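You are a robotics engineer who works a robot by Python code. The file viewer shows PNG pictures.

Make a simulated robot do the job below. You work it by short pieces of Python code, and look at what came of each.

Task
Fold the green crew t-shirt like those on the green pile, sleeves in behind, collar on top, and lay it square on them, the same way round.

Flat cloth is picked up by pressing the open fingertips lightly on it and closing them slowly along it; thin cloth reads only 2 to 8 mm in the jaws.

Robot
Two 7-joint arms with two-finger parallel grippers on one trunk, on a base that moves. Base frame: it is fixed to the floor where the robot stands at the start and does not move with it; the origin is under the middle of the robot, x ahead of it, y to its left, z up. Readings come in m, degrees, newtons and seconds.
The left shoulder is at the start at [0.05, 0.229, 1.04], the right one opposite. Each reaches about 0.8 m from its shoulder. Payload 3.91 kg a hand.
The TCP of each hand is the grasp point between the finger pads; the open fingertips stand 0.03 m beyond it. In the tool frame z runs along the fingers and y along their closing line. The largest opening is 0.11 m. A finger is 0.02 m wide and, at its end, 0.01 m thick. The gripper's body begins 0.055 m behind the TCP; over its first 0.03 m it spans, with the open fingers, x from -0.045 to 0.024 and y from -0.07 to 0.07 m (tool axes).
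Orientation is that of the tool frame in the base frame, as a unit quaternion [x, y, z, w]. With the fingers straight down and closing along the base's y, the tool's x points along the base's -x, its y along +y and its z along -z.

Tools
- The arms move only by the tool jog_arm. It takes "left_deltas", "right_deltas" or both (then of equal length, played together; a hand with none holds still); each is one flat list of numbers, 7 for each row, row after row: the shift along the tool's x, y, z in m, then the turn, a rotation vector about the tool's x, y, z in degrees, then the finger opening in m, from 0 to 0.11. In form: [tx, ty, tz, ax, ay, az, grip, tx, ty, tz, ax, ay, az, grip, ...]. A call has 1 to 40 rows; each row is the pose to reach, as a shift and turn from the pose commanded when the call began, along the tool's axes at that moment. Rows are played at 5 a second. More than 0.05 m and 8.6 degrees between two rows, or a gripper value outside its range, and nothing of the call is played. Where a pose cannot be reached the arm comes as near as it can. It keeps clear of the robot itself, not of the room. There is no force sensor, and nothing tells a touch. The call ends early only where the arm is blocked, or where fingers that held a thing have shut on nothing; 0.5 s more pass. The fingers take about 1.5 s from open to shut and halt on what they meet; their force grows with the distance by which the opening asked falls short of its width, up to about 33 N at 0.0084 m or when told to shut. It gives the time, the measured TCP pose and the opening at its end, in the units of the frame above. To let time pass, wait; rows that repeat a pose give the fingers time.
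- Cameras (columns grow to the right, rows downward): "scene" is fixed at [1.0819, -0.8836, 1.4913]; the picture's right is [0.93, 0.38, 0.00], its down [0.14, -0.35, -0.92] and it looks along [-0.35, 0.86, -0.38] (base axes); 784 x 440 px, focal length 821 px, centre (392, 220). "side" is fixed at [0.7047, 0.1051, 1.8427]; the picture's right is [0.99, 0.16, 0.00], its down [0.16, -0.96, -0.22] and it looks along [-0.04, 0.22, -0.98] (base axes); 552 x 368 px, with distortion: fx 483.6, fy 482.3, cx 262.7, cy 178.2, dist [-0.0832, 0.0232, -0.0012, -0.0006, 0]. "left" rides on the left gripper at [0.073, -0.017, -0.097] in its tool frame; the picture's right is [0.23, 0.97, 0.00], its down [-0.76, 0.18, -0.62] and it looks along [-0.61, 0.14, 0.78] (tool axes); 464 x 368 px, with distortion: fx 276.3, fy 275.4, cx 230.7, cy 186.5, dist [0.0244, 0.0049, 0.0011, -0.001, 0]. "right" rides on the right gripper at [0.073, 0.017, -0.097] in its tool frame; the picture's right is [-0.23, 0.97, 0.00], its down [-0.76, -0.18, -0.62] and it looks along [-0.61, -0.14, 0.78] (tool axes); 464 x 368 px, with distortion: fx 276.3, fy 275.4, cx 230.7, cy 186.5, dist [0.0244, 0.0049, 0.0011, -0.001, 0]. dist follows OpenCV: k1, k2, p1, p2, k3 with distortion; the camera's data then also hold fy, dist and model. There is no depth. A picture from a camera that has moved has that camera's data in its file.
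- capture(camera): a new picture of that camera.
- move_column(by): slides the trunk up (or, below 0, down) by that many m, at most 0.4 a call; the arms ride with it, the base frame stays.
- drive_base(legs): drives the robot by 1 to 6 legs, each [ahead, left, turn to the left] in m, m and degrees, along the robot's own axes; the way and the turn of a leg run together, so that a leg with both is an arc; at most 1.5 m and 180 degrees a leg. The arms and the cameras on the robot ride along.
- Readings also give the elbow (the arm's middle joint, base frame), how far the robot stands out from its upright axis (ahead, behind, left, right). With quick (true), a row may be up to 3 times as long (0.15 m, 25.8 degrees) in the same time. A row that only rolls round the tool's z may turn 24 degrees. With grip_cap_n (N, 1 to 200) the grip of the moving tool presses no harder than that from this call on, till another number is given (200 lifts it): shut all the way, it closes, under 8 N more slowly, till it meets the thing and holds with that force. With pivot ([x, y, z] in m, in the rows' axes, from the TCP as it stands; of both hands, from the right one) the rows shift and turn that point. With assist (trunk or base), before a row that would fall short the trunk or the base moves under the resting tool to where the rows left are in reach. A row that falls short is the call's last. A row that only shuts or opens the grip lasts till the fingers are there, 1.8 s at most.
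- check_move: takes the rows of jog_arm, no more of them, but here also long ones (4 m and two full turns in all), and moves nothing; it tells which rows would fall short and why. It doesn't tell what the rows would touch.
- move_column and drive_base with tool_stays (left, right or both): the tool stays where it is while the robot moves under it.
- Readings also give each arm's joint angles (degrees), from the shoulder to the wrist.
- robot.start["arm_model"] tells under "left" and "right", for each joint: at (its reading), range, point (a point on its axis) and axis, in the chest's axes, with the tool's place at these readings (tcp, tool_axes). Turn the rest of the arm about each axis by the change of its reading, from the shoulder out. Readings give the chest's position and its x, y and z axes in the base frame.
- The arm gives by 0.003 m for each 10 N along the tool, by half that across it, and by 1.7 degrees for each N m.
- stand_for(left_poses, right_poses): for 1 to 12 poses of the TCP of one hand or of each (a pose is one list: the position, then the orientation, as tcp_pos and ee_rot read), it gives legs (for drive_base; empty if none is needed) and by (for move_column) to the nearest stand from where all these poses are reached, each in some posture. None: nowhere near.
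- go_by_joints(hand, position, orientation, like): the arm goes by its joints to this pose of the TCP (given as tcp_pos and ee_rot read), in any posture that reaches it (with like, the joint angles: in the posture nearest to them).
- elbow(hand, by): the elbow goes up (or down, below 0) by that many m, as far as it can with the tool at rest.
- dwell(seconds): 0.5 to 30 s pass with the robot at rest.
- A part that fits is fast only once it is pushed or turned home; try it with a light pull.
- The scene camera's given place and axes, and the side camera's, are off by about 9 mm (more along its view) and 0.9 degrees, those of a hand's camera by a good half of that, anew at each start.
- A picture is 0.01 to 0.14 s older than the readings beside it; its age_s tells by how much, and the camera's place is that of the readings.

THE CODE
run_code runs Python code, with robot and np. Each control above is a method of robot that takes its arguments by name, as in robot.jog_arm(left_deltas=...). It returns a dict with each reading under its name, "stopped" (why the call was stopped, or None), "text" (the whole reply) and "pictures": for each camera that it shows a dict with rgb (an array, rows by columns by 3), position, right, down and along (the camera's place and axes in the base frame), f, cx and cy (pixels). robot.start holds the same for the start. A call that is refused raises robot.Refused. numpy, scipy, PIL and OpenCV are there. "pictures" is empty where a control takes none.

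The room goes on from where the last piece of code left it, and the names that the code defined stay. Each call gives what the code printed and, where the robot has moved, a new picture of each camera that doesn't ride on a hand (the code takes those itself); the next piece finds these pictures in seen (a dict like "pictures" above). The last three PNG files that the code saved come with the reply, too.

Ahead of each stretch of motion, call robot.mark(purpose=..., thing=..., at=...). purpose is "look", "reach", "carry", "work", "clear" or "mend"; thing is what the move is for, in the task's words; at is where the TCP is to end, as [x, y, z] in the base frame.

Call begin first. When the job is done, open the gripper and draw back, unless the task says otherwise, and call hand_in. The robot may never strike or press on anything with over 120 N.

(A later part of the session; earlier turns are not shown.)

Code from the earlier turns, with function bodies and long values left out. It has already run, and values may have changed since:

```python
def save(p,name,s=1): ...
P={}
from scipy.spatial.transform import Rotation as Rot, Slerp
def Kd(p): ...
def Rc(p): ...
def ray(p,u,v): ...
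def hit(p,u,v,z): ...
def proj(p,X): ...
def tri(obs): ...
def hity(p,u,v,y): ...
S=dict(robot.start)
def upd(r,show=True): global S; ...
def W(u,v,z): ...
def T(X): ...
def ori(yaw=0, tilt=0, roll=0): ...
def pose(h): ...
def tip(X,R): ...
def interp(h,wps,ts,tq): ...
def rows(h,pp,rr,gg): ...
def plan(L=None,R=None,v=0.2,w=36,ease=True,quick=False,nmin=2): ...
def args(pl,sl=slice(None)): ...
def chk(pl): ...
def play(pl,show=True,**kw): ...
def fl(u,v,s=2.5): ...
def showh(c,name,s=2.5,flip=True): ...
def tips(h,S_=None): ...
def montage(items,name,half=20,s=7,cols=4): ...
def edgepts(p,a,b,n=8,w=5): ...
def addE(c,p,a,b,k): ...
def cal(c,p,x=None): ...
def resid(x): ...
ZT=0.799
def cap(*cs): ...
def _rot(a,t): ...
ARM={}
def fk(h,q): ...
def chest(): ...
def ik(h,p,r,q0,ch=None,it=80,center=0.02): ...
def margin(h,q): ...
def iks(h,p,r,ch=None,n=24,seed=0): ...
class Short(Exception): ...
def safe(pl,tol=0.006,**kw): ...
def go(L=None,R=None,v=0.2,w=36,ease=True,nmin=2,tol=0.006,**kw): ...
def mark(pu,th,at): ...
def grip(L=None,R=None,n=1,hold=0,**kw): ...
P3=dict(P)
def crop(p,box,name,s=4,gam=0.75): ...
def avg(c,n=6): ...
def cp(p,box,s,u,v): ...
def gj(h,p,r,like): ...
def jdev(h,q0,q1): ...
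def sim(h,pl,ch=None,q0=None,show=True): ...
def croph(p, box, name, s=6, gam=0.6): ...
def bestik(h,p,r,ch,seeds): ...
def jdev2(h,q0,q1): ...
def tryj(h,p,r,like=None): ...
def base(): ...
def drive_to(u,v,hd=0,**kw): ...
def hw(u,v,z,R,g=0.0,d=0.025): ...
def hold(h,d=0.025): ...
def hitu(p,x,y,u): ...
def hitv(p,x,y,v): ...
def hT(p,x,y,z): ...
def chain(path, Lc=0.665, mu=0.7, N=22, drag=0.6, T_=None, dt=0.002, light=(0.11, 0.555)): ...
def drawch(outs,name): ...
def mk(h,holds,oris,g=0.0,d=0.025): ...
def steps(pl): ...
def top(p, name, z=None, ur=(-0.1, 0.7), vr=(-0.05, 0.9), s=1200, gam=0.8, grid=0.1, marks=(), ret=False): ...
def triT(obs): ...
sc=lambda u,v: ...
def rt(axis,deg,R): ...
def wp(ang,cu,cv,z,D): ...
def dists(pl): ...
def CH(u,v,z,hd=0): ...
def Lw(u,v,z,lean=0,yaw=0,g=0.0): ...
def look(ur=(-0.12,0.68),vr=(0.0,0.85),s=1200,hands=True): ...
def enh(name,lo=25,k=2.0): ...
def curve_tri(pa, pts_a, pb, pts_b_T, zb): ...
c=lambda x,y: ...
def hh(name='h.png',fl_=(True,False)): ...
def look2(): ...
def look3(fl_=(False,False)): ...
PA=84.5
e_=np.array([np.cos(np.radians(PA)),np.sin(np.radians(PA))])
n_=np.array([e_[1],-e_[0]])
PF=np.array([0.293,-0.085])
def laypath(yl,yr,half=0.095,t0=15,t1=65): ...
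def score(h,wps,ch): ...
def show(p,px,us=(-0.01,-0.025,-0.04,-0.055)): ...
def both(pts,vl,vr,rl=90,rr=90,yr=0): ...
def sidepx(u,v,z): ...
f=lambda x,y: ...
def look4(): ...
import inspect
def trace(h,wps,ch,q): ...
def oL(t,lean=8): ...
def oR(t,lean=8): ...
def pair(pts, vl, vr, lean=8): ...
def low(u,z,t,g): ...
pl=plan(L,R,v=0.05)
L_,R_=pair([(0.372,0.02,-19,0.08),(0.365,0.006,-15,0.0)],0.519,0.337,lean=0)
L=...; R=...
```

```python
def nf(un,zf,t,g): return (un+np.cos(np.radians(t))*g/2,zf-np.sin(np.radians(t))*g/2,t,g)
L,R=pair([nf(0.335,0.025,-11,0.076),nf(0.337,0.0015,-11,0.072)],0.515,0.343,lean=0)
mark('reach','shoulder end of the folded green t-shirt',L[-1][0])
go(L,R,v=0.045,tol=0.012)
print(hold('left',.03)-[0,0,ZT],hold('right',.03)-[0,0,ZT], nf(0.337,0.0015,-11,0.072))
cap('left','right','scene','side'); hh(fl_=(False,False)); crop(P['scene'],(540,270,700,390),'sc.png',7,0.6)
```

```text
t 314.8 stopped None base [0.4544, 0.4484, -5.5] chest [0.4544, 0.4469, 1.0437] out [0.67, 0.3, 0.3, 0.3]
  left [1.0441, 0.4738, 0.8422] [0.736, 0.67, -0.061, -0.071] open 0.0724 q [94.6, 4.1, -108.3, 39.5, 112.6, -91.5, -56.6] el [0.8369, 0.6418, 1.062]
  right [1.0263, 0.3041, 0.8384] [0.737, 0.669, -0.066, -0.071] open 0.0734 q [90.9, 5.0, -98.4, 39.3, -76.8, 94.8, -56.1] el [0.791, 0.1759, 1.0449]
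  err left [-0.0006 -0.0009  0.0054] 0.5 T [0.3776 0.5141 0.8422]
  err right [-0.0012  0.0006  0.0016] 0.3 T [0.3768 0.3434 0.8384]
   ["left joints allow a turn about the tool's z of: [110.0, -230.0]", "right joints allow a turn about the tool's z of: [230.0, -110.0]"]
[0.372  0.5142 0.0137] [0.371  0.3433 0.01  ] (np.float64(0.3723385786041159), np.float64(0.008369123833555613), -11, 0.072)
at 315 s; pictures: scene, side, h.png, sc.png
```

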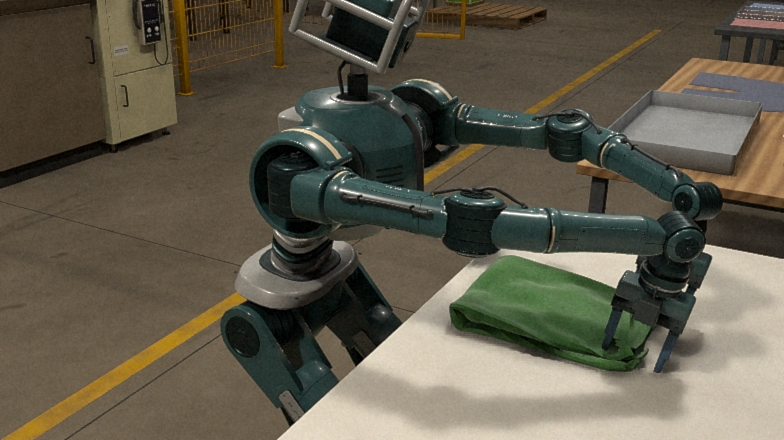

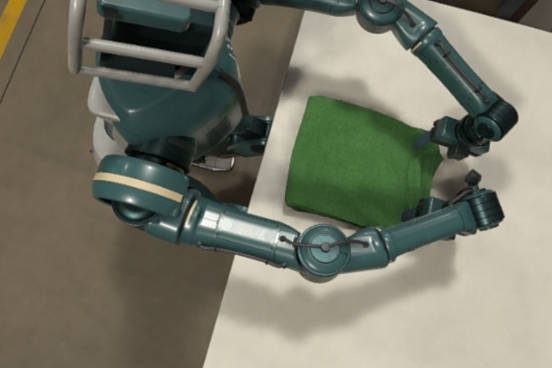

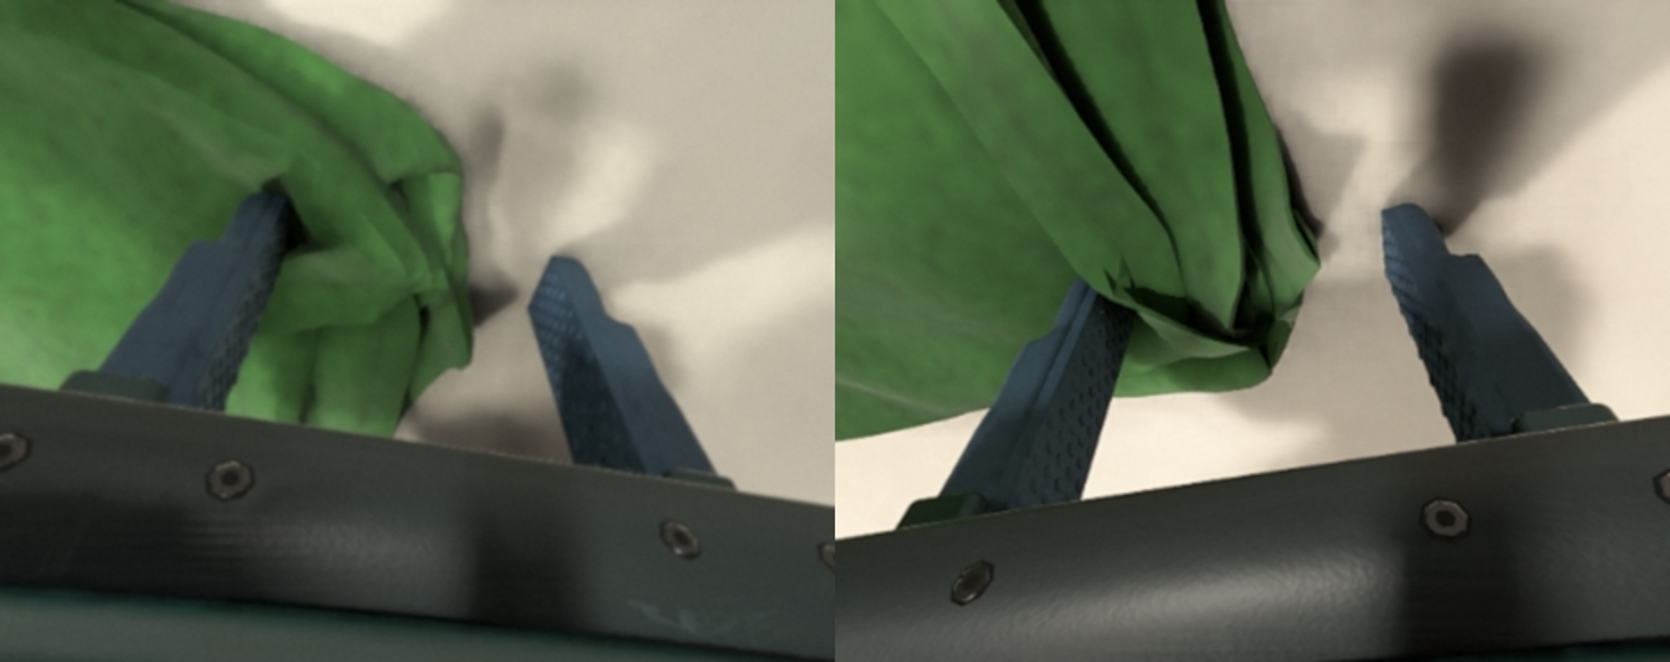

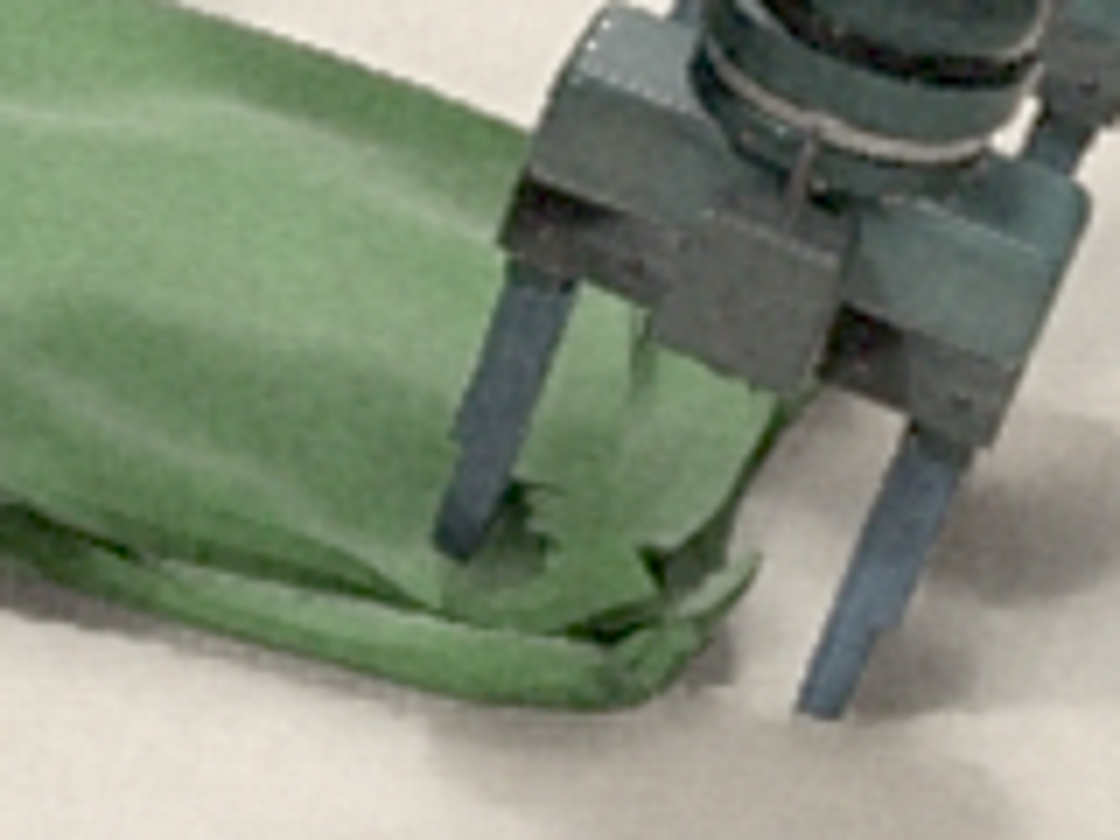

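```python
p,r=pose('left'); print('left rot err',np.degrees((L[-1][1].inv()*r).as_rotvec()).round(2))
seq=[(0.336,0.001,-13,0.064),(0.335,0.001,-15,0.056),(0.334,0.001,-16.5,0.048),(0.332,0.0015,-18,0.040),(0.331,0.002,-19.5,0.032),(0.330,0.003,-20.5,0.024),(0.330,0.004,-21,0.016)]
pts=[nf(*s) for s in seq]; pts.append((pts[-1][0],pts[-1][1]+0.003,-21,0.0))
L,R=pair(pts,0.515,0.343,lean=0)
def rows(**k): return {h:(np.array([w[0] for w in X]),Rot.concatenate([w[1] for w in X]),np.array([w[2] for w in X])) for h,X in k.items()}
pl=rows(left=L,right=R); chk(pl); _=sim('left',pl); _=sim('right',pl)
```

```text
left rot err [-0.26  0.24 -0.38]
Traceback (most recent call last):
  File "code153", line 6, in <module>
    pl=rows(left=L,right=R); chk(pl); _=sim('left',pl); _=sim('right',pl)
                             ~~~^^^^
  File "code6", line 48, in chk
    r=robot.check_move(**args(pl,idx)); print('check',N,'rows:',r['text'][:900]); return r
                         ~~~~^^^^^^^^
  File "code6", line 45, in args
    return {h+'_deltas':[float(x) for x in rows(h,pp[sl],rr[sl],gg[sl]).ravel()] for h,(pp,rr,gg) in pl.items()}
                                           ~~~~^^^^^^^^^^^^^^^^^^^^^^^^
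TypeError: rows() takes 0 positional arguments but 4 were given
at 315 s; pictures: none, as the robot has not moved
```

```python
mkpl=rows
import linecache
src=''.join(inspect.findsource(args)[0]); i=src.index('def rows'); print(src[i:i+700])
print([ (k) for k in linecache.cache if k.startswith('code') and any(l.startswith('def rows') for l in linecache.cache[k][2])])
```

```text
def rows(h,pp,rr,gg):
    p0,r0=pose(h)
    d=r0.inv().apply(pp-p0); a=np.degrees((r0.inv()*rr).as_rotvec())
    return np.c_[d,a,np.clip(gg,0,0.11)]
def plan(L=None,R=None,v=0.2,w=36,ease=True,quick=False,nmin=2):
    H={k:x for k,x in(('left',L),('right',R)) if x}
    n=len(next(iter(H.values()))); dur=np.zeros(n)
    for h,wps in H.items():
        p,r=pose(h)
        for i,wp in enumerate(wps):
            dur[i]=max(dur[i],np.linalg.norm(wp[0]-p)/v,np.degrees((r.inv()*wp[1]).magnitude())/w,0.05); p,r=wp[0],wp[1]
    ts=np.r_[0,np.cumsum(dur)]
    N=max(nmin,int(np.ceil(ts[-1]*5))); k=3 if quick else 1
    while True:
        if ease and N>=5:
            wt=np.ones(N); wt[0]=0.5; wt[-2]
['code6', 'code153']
at 315 s; pictures: none, as the robot has not moved
```

```python
def rows(h,pp,rr,gg):
    p0,r0=pose(h)
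    d=r0.inv().apply(pp-p0); a=np.degrees((r0.inv()*rr).as_rotvec())
    return np.c_[d,a,np.clip(gg,0,0.11)]
print([k for k in S.keys()])
chk(pl); _=sim('left',pl); _=sim('right',pl)
```

```text
['stopped', 'text', 'time', 'left_tcp_pos', 'left_ee_rot', 'left_opening', 'left_joint angles', 'left_elbow', 'right_tcp_pos', 'right_ee_rot', 'right_opening', 'right_joint angles', 'right_elbow', 'trunk travel left (down, up)', 'robot x, y, heading', 'stands out', 'chest position', 'chest axes', 'pictures', 'arm_model', "left joints allow a turn about the tool's z of", 'left hand out of reach, approached as far as the arm can', 'taken', "right joints allow a turn about the tool's z of", 'cut short']
check 8 rows: every row is in reach
0 [  91.    4. -100.   37.  106.  -96.  -58.] 0.0 0.0 [0.84 0.64 1.05]
4 [  88.    3.  -92.   34.  101. -103.  -58.] 0.0 0.0 [0.84 0.64 1.03]
7 [  88.    4.  -93.   37.  102. -104.  -56.] 0.0 0.0 [0.84 0.64 1.03]
0 [ 90.   4. -99.  37. -76.  96. -57.] 0.0 0.0 [0.79 0.18 1.04]
4 [  90.    3. -100.   35.  -71.  101.  -58.] 0.0 0.0 [0.79 0.19 1.04]
7 [  91.    4. -102.   37.  -69.  101.  -57.] 0.0 0.0 [0.79 0.18 1.04]
at 315 s; pictures: scene, side
```

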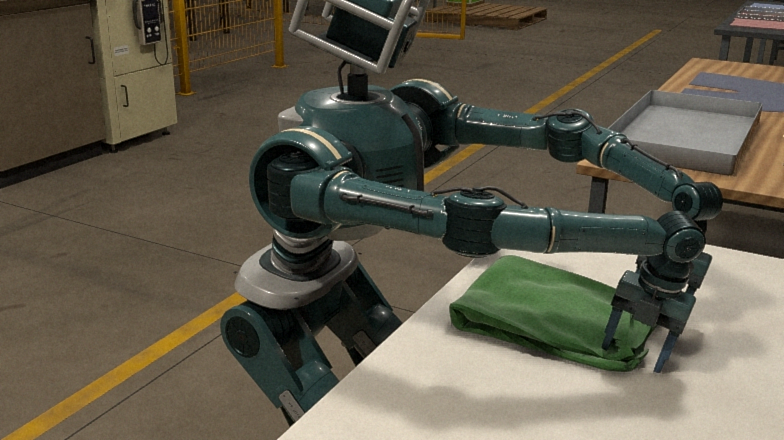

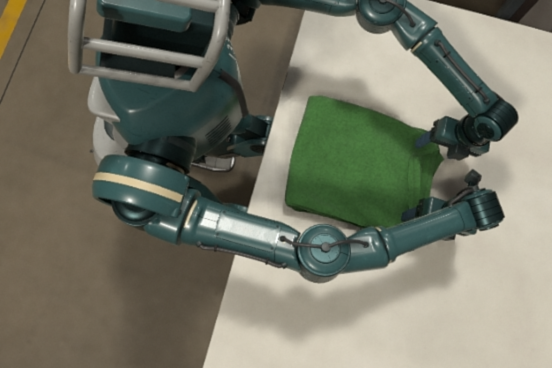

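```python
pl['left'][0][:,2]+=0.003
mark('reach','shoulder end of the folded green t-shirt',pl['left'][0][-1])
safe(pl,0.015)
print(hold('left',.03)-[0,0,ZT],hold('right',.03)-[0,0,ZT])
cap('left','right','scene','side'); hh(fl_=(False,False)); crop(P['scene'],(540,270,700,390),'sc.png',7,0.6)
```

```text
t 317.1 stopped None base [0.4545, 0.4484, -5.5] chest [0.4548, 0.4468, 1.0434] out [0.68, 0.3, 0.3, 0.3]
  left [1.0156, 0.4775, 0.8397] [0.729, 0.658, -0.128, -0.136] open 0.0083 q [92.2, 3.2, -106.1, 36.1, 115.9, -100.7, -58.2] el [0.8369, 0.6371, 1.0499]
  right [0.9977, 0.3071, 0.8375] [0.729, 0.66, -0.119, -0.136] open 0.0072 q [89.5, 4.6, -97.2, 38.0, -72.8, 102.4, -56.0] el [0.791, 0.1781, 1.0378]
  err left [ 0.0006 -0.0002 -0.0002] 0.7 T [0.3488 0.5149 0.8397]
  err right [-0.0001  0.0006  0.0006] 0.4 T [0.348  0.3436 0.8375]
   ["left joints allow a turn about the tool's z of: [110.0, -240.0]", "right joints allow a turn about the tool's z of: [230.0, -110.0]"]
[0.3378 0.5147 0.0128] [0.3374 0.3437 0.0105]
at 317 s; pictures: scene, side, h.png, sc.png
```

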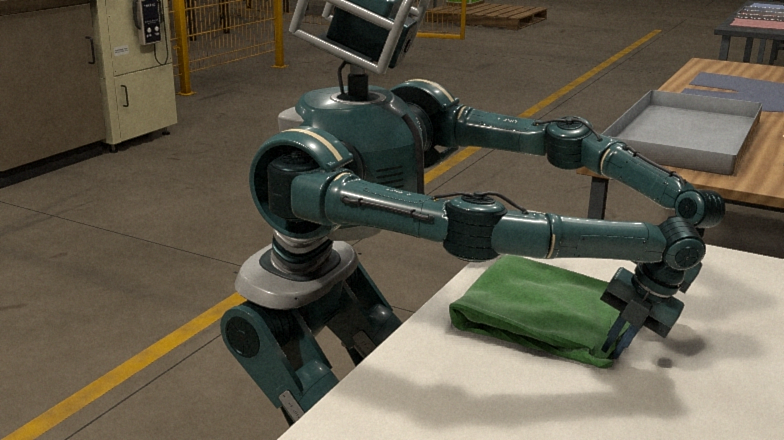

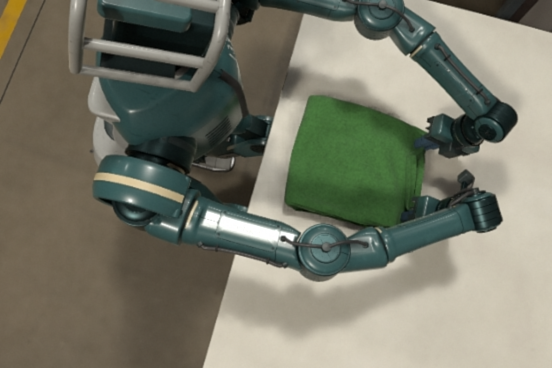

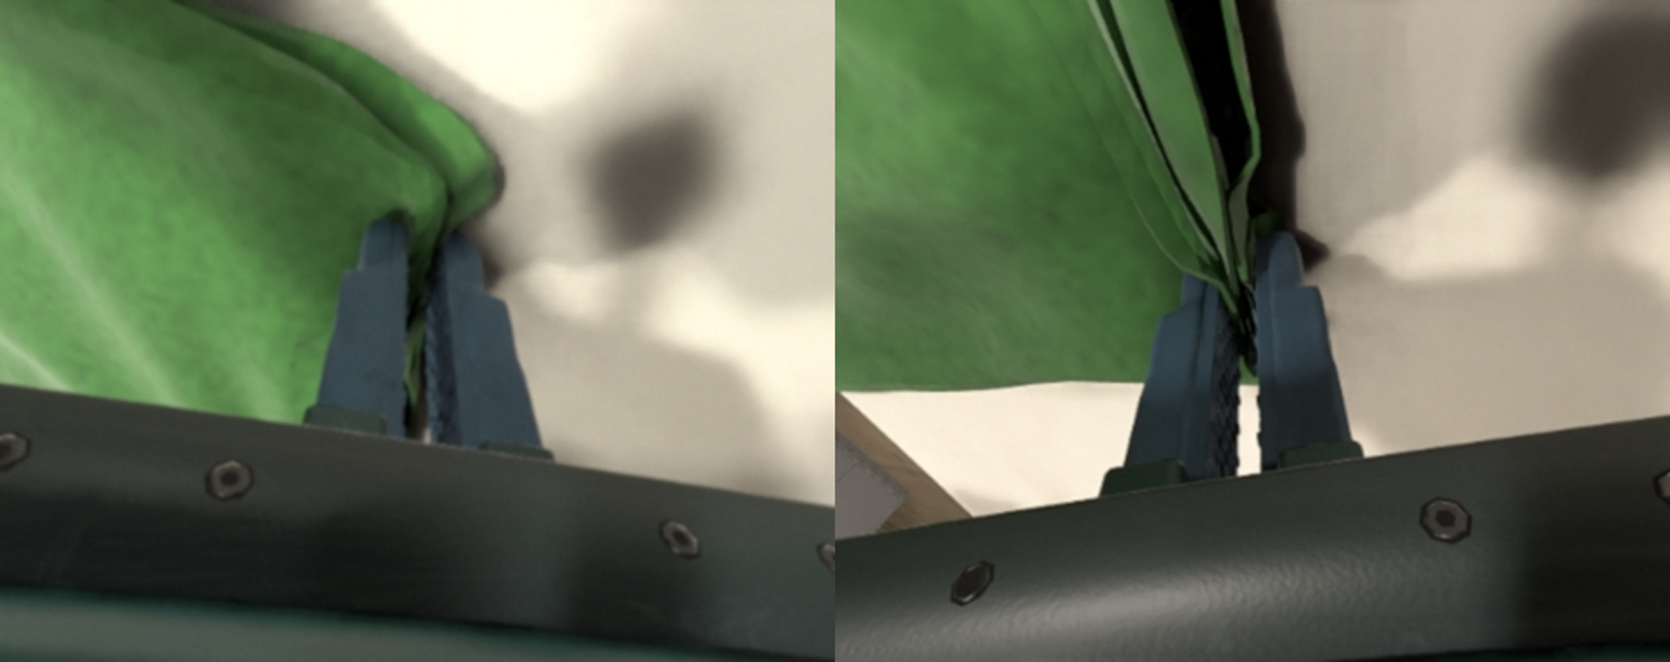

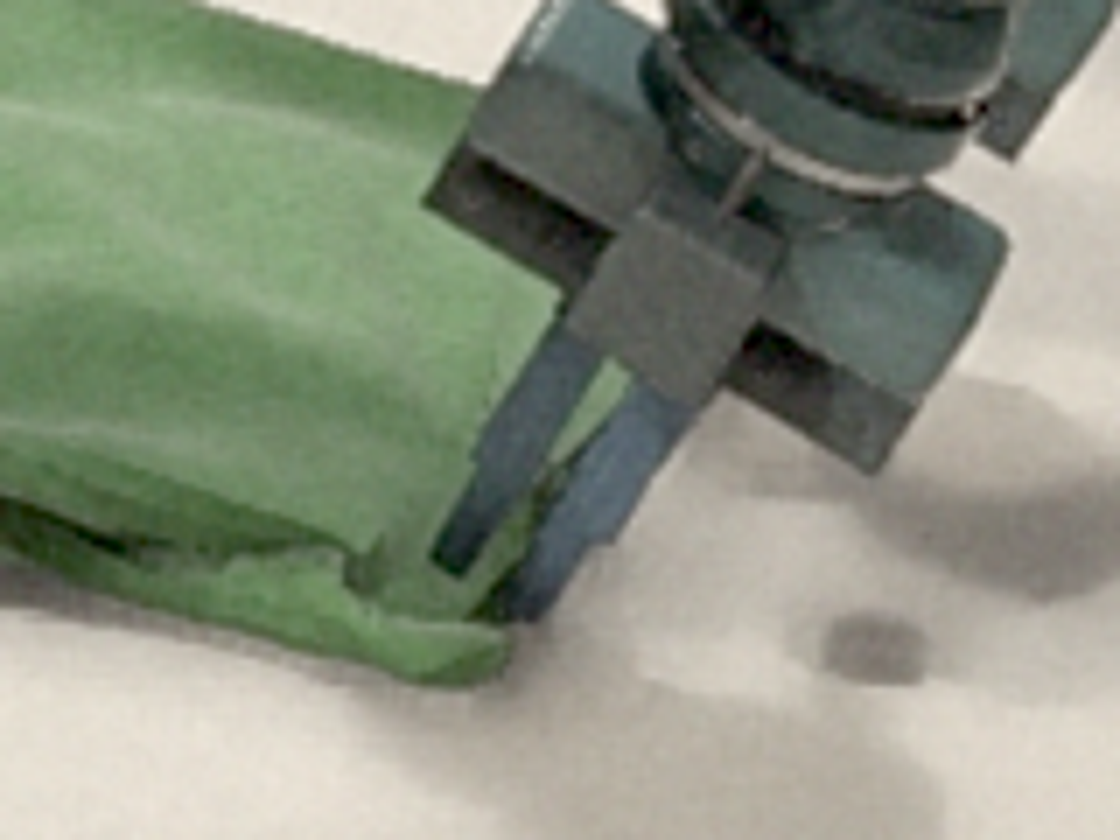

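```python
a=avg('right',4); crop(a,(130,0,330,260),'a.png',4,0.55)
a=avg('left',4); crop(a,(140,20,340,260),'b.png',4,0.55)
a=avg('side',6); top(a,'t.png',ZT+0.03,(0.2,0.45),(0.26,0.62),s=3000,gam=0.6,grid=0.05)
```

```text
at 317 s; pictures: a.png, b.png, t.png
```

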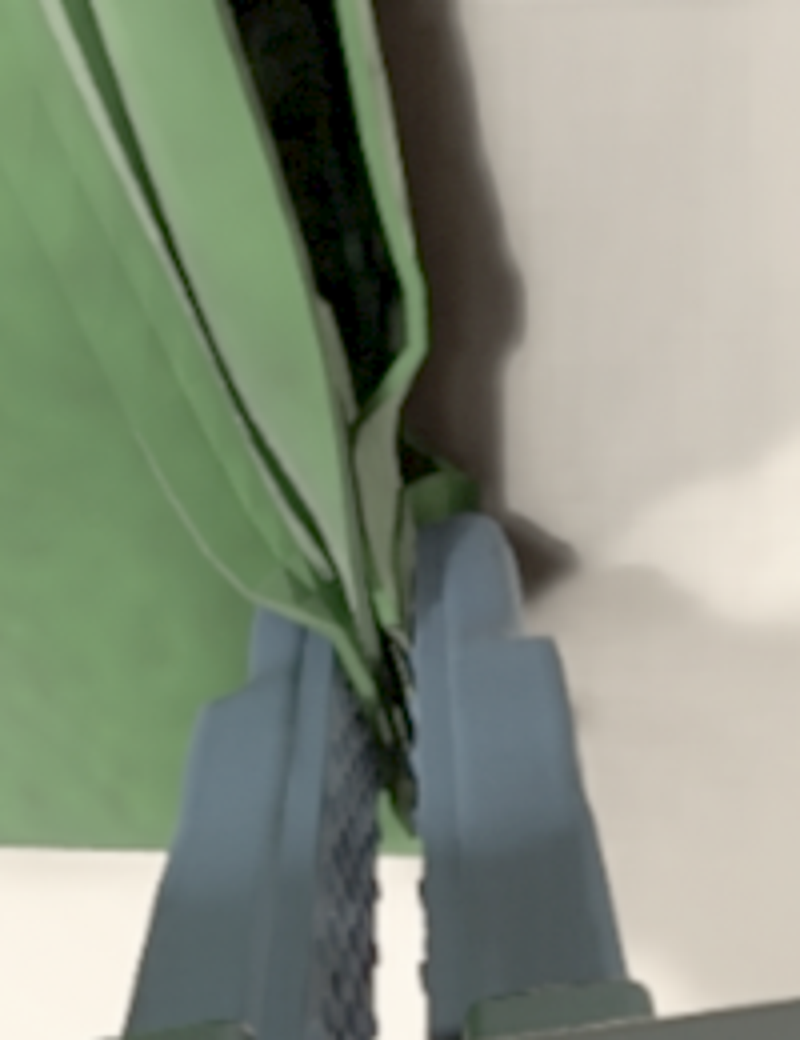

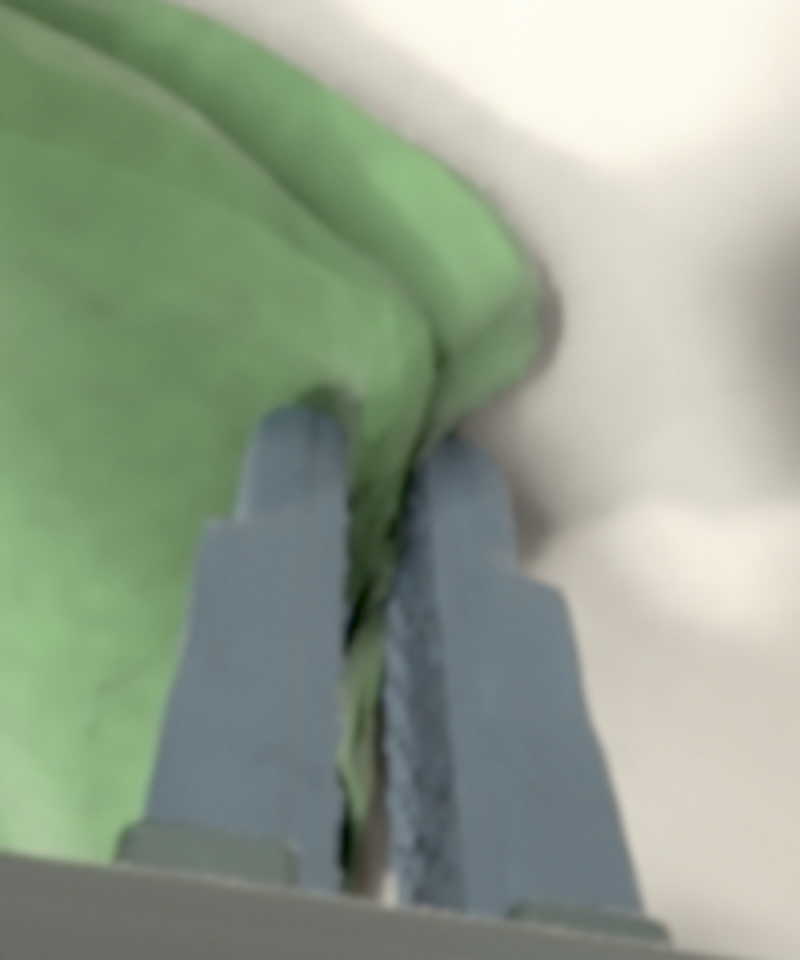

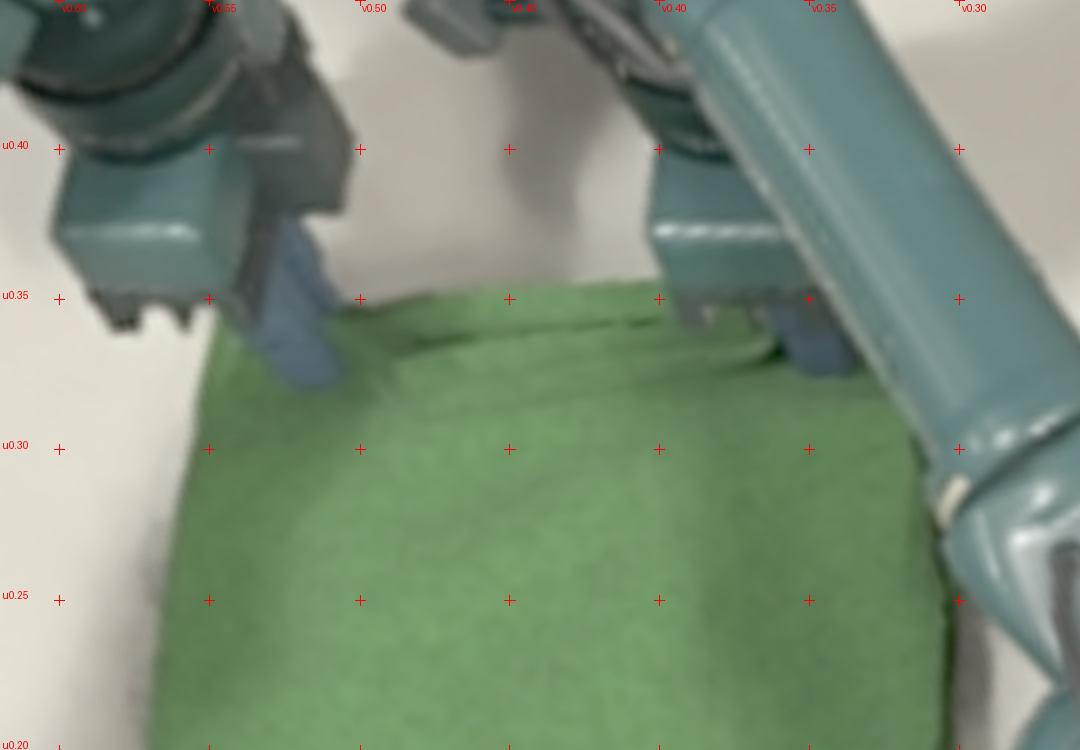

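```python
L,R=pair([(0.333,0.05,-20,0),(0.315,0.11,-15,0)],0.515,0.343,lean=0)
mark('carry','folded green t-shirt',L[-1][0])
go(L,R,v=0.07,tol=0.012)
cap('left','right','scene','side'); hh(fl_=(False,False)); crop(avg('scene',4),(430,210,700,390),'sc.png',4.5,0.55)
```

```text
t 319.3 stopped None base [0.4545, 0.4484, -5.5] chest [0.4557, 0.4466, 1.0436] out [0.64, 0.3, 0.35, 0.35]
  left [0.9885, 0.4802, 0.9329] [0.735, 0.666, -0.086, -0.095] open 0.0068 q [104.7, 13.4, -103.5, 59.7, 117.7, -99.3, -44.9] el [0.8293, 0.693, 1.1172]
  right [0.9738, 0.3091, 0.9356] [0.736, 0.664, -0.092, -0.098] open 0.0068 q [100.6, 13.1, -95.1, 57.6, -69.0, 104.3, -43.8] el [0.7779, 0.133, 1.098]
  err left [-0.0012 -0.     -0.0051] 0.3 T [0.3216 0.5149 0.9329]
  err right [ 0.0013  0.     -0.0024] 0.5 T [0.3241 0.3432 0.9356]
   ["left joints allow a turn about the tool's z of: [130.0, -230.0]", "right joints allow a turn about the tool's z of: [230.0, -130.0]"]
at 320 s; pictures: scene, side, h.png, sc.png
```

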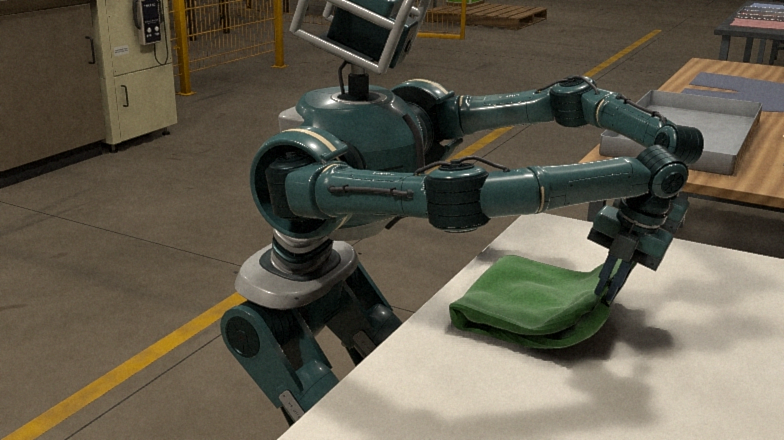

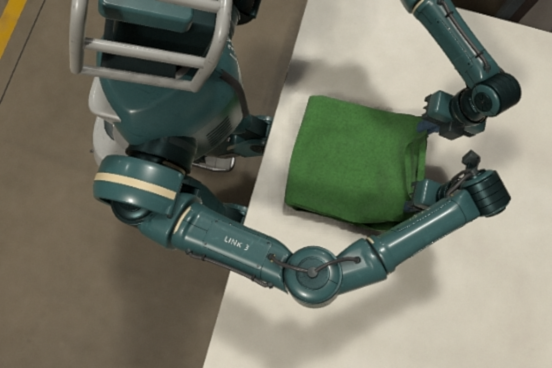

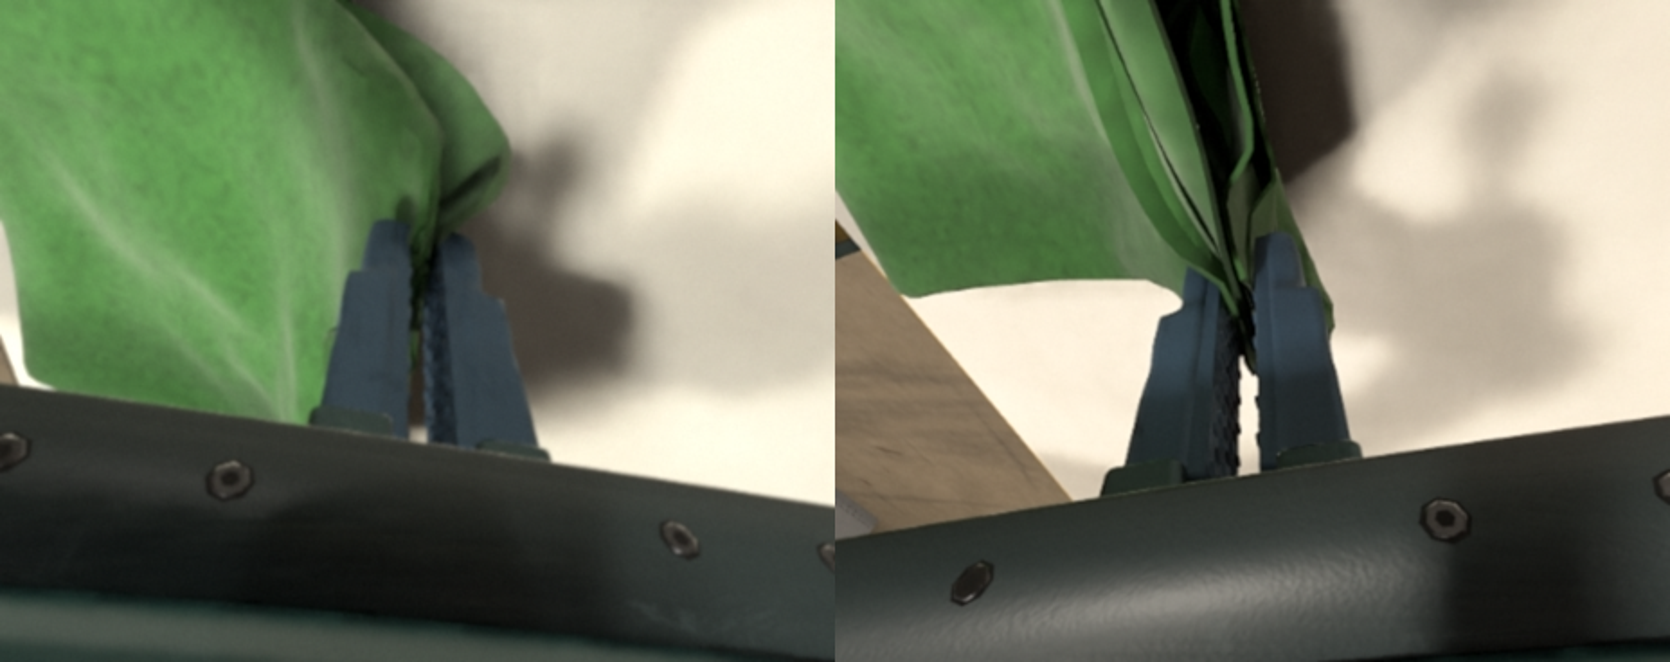

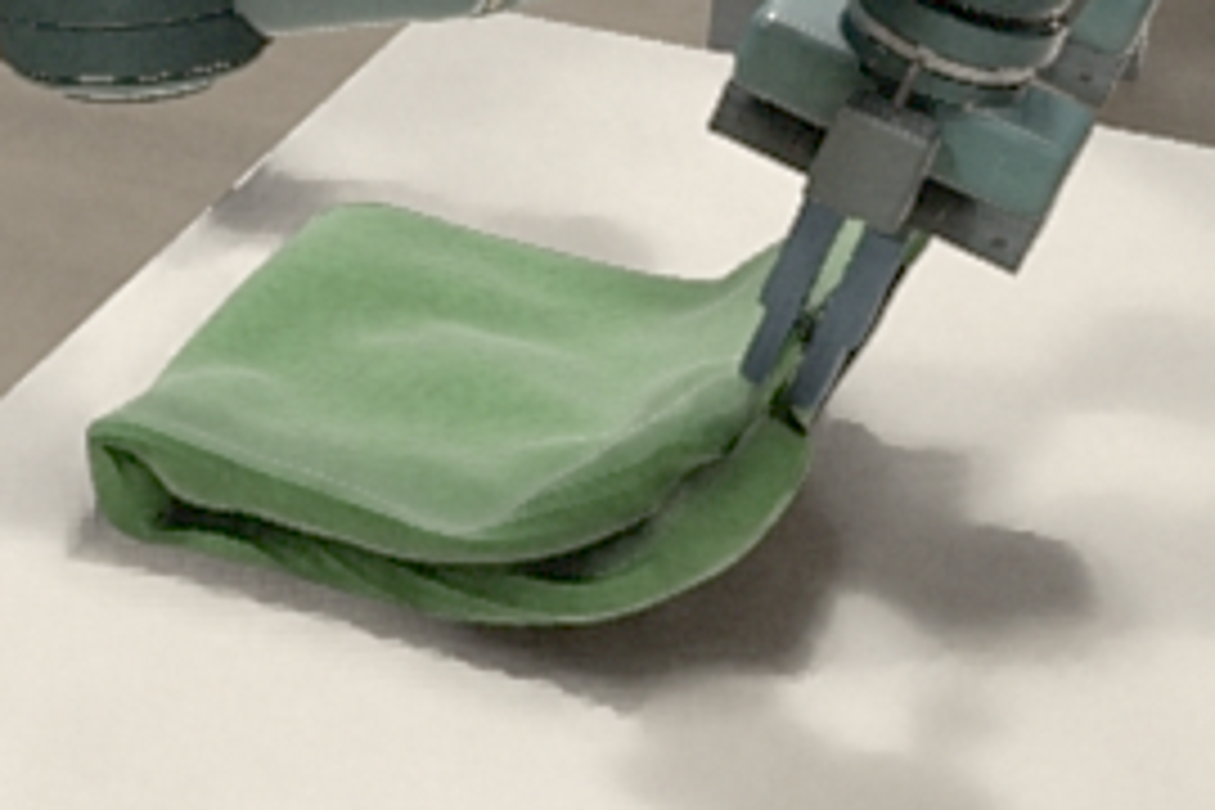

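```python
names=[k for k in globals() if re.fullmatch(r'P\d+',k)] if 're' in globals() else [k for k in list(globals()) if k[0]=='P' and k[1:].isdigit()]
print(names)
crop(P3['right'],(0,0,464,368),'a.png',2.6,0.7)
top(P3['right'],'t.png',0.858,(0.05,0.5),(-0.5,0.0),s=2000,gam=0.7,grid=0.05)
print(T(P3['right']['position']))
```

```text
['P0', 'P1', 'P2', 'P3', 'P4', 'P5', 'P6', 'P7', 'P8', 'P9', 'P10', 'P11', 'P12', 'P13', 'P14', 'P15', 'P16', 'P17', 'P18', 'P19']
[-0.0272 -0.0271  1.5   ]
at 320 s; pictures: a.png, t.png
```

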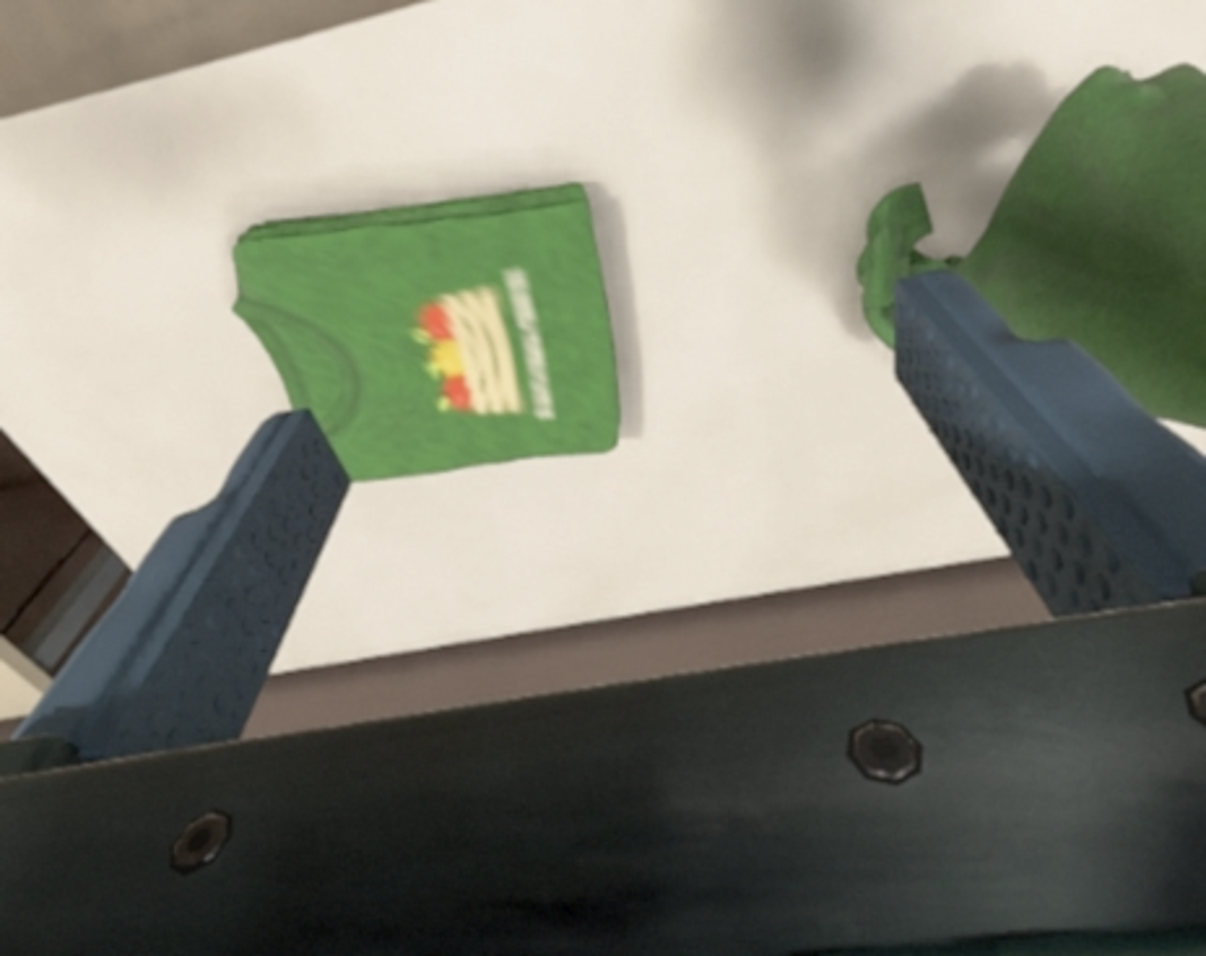

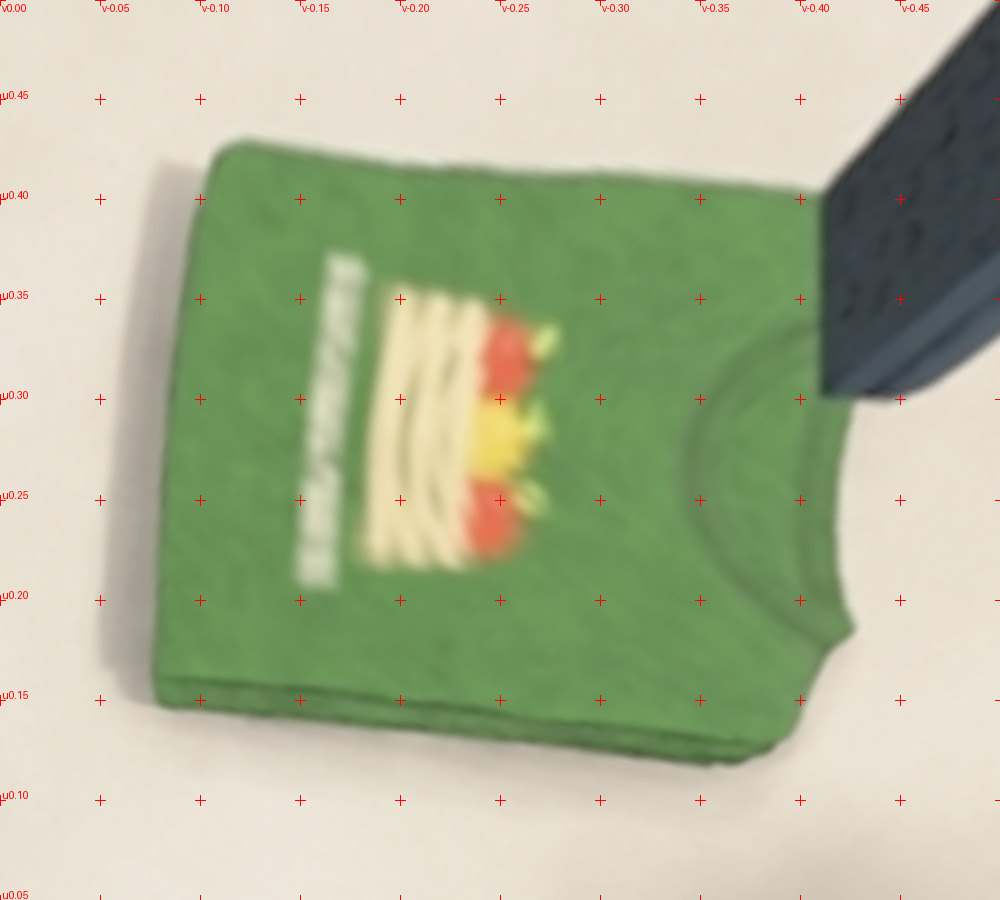

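```python
import time,itertools
print(PF,e_,n_,S['trunk travel left (down, up)'])
def pw(h,s,z,t,lean,half=0.086,dn=0.0,g=0.0,PA_=None,PF_=None):
    a=np.radians(PA if PA_ is None else PA_); e=np.array([np.cos(a),np.sin(a)]); n=np.array([np.sin(a),-np.cos(a)])
    X=np.array(PF if PF_ is None else PF_)[:2]-e*s+n*((-half if h=='left' else half)+dn)
    return hw(X[0],X[1],z,ori(np.degrees(a),t,90)*Rot.from_euler('y',lean,degrees=True),g,0.03)
qL0=np.array([131,33,-85,109,132,-103,-8.]); qR0=np.array([136,33,-92,108,-46,99,-11.])
def mg(h,q,e,a):
    if e>0.002 or a>1: return -300*e-a
    m=np.minimum(q-ARM[h]['lo'],ARM[h]['hi']-q); m[3]=min(m[3],q[3]-18); return m.min()
def evalp(h,path,ch,q):
    ms=[];qs=[]
    for w in path:
        q,e,a,el=ik(h,w[0],w[1],q,ch,it=40); ms.append(mg(h,q,e,a)); qs.append(q)
    return np.array(ms),qs
PATH=[(0.02,1.19,5),(0.03,1.14,10),(0.10,1.07,25),(0.18,1.0,40),(0.25,0.93,52),(0.295,0.89,58),(0.36,0.91,55)]
t0=time.time(); res=[]
for cz in(1.12,1.2):
  for hd in(20,35,50):
    for vb in(-0.3,-0.4,-0.5):
        ch=CH(-0.24,vb,cz,hd); row=[]
        for h,q0,leans in(('left',qL0,(-10,-25)),('right',qR0,(0,-12))):
            b=None
            for ln in leans:
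                ms,_=evalp(h,[pw(h,s,z,t,ln) for s,z,t in PATH],ch,q0)
                if b is None or np.minimum(ms,10).sum()>np.minimum(b[1],10).sum(): b=(ln,ms)
            row.append(b)
        print(cz,hd,vb,'L',row[0][0],row[0][1].round(0),'R',row[1][0],row[1][1].round(0))
print(time.time()-t0)
```

```text
[ 0.293 -0.085] [0.0958 0.9954] [ 0.9954 -0.0958] [-0.264, 0.239]
1.12 20 -0.3 L -25 [  25.   26.   25.    2.  -51.  -82. -112.] R 0 [-22. -10.  33.  49.  30.  17.  18.]
1.12 20 -0.4 L -25 [ 24.  26.  26.  19.  -3. -31. -60.] R -12 [-31. -18.  35.  55.  44.  43.  38.]
1.12 20 -0.5 L -25 [22. 26. 26. 22. 14.  4. -9.] R 0 [ -59.  -46.  -11.  -83. -103. -118. -138.]
1.12 35 -0.3 L -25 [  27.   26.   11.  -37.  -90. -109. -130.] R -12 [12. 21. 36. 33. 31.  6. 12.]
1.12 35 -0.4 L -25 [ 27.  30.  26.   6. -37. -61. -92.] R -12 [-14.  -2.  38.  39.  31.  32.  20.]
1.12 35 -0.5 L -25 [ 26.  30.  31.  22.   4. -14. -43.] R -12 [-35. -22.  38.  51.  37.  35.  29.]
1.12 50 -0.3 L -25 [   7.    8.  -16.  -77. -126. -128. -141.] R 0 [ 4. 13. 27. 34. 22. 11. 10.]
1.12 50 -0.4 L -25 [  14.   17.   10.  -28.  -77.  -86. -111.] R -12 [10. 19. 33. 27. 22. 25. 17.]
1.12 50 -0.5 L -25 [ 11.  21.  20.   7. -27. -47. -74.] R -12 [-18.  -5.  36.  37.  25.  25.  21.]
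1.2 20 -0.3 L -25 [  31.   31.   25.    1.  -49.  -77. -110.] R -12 [-10.  27.  47.  46.  35.  15.  15.]
1.2 20 -0.4 L -25 [ 30.  31.  28.  17.  -2. -24. -50.] R -12 [-23. -11.  38.  54.  48.  32.  29.]
1.2 20 -0.5 L -25 [29. 31. 28. 21. 11.  3. -8.] R -12 [-54. -43.   8.  44.  57.  56.  48.]
1.2 35 -0.3 L -25 [  30.   28.   10.  -40.  -82. -113. -138.] R -12 [ 20.  28.  44.  32.  17. -37.   4.]
1.2 35 -0.4 L -25 [ 34.  35.  26.   5. -32. -59. -90.] R 0 [-12. -10.  41.  49.  32.  15.  19.]
1.2 35 -0.5 L -25 [ 33.  35.  34.  21.   5.  -3. -32.] R -12 [-27. -15.  44.  51.  42.  42.  35.]
1.2 50 -0.3 L -25 [  11.   10.  -20.  -83. -110. -121. -137.] R -12 [15. 22. 32. 23. 21.  5.  2.]
1.2 50 -0.4 L -25 [  19.   19.    9.  -30.  -69.  -84. -104.] R -12 [18. 26. 42. 27. 27.  1. 15.]
1.2 50 -0.5 L -25 [ 22.  25.  21.   7. -20. -41. -66.] R 0 [-17.  -5.  41.  46.  40.  10.  30.]
10.946906566619873
at 320 s; pictures: none, as the robot has not moved
```

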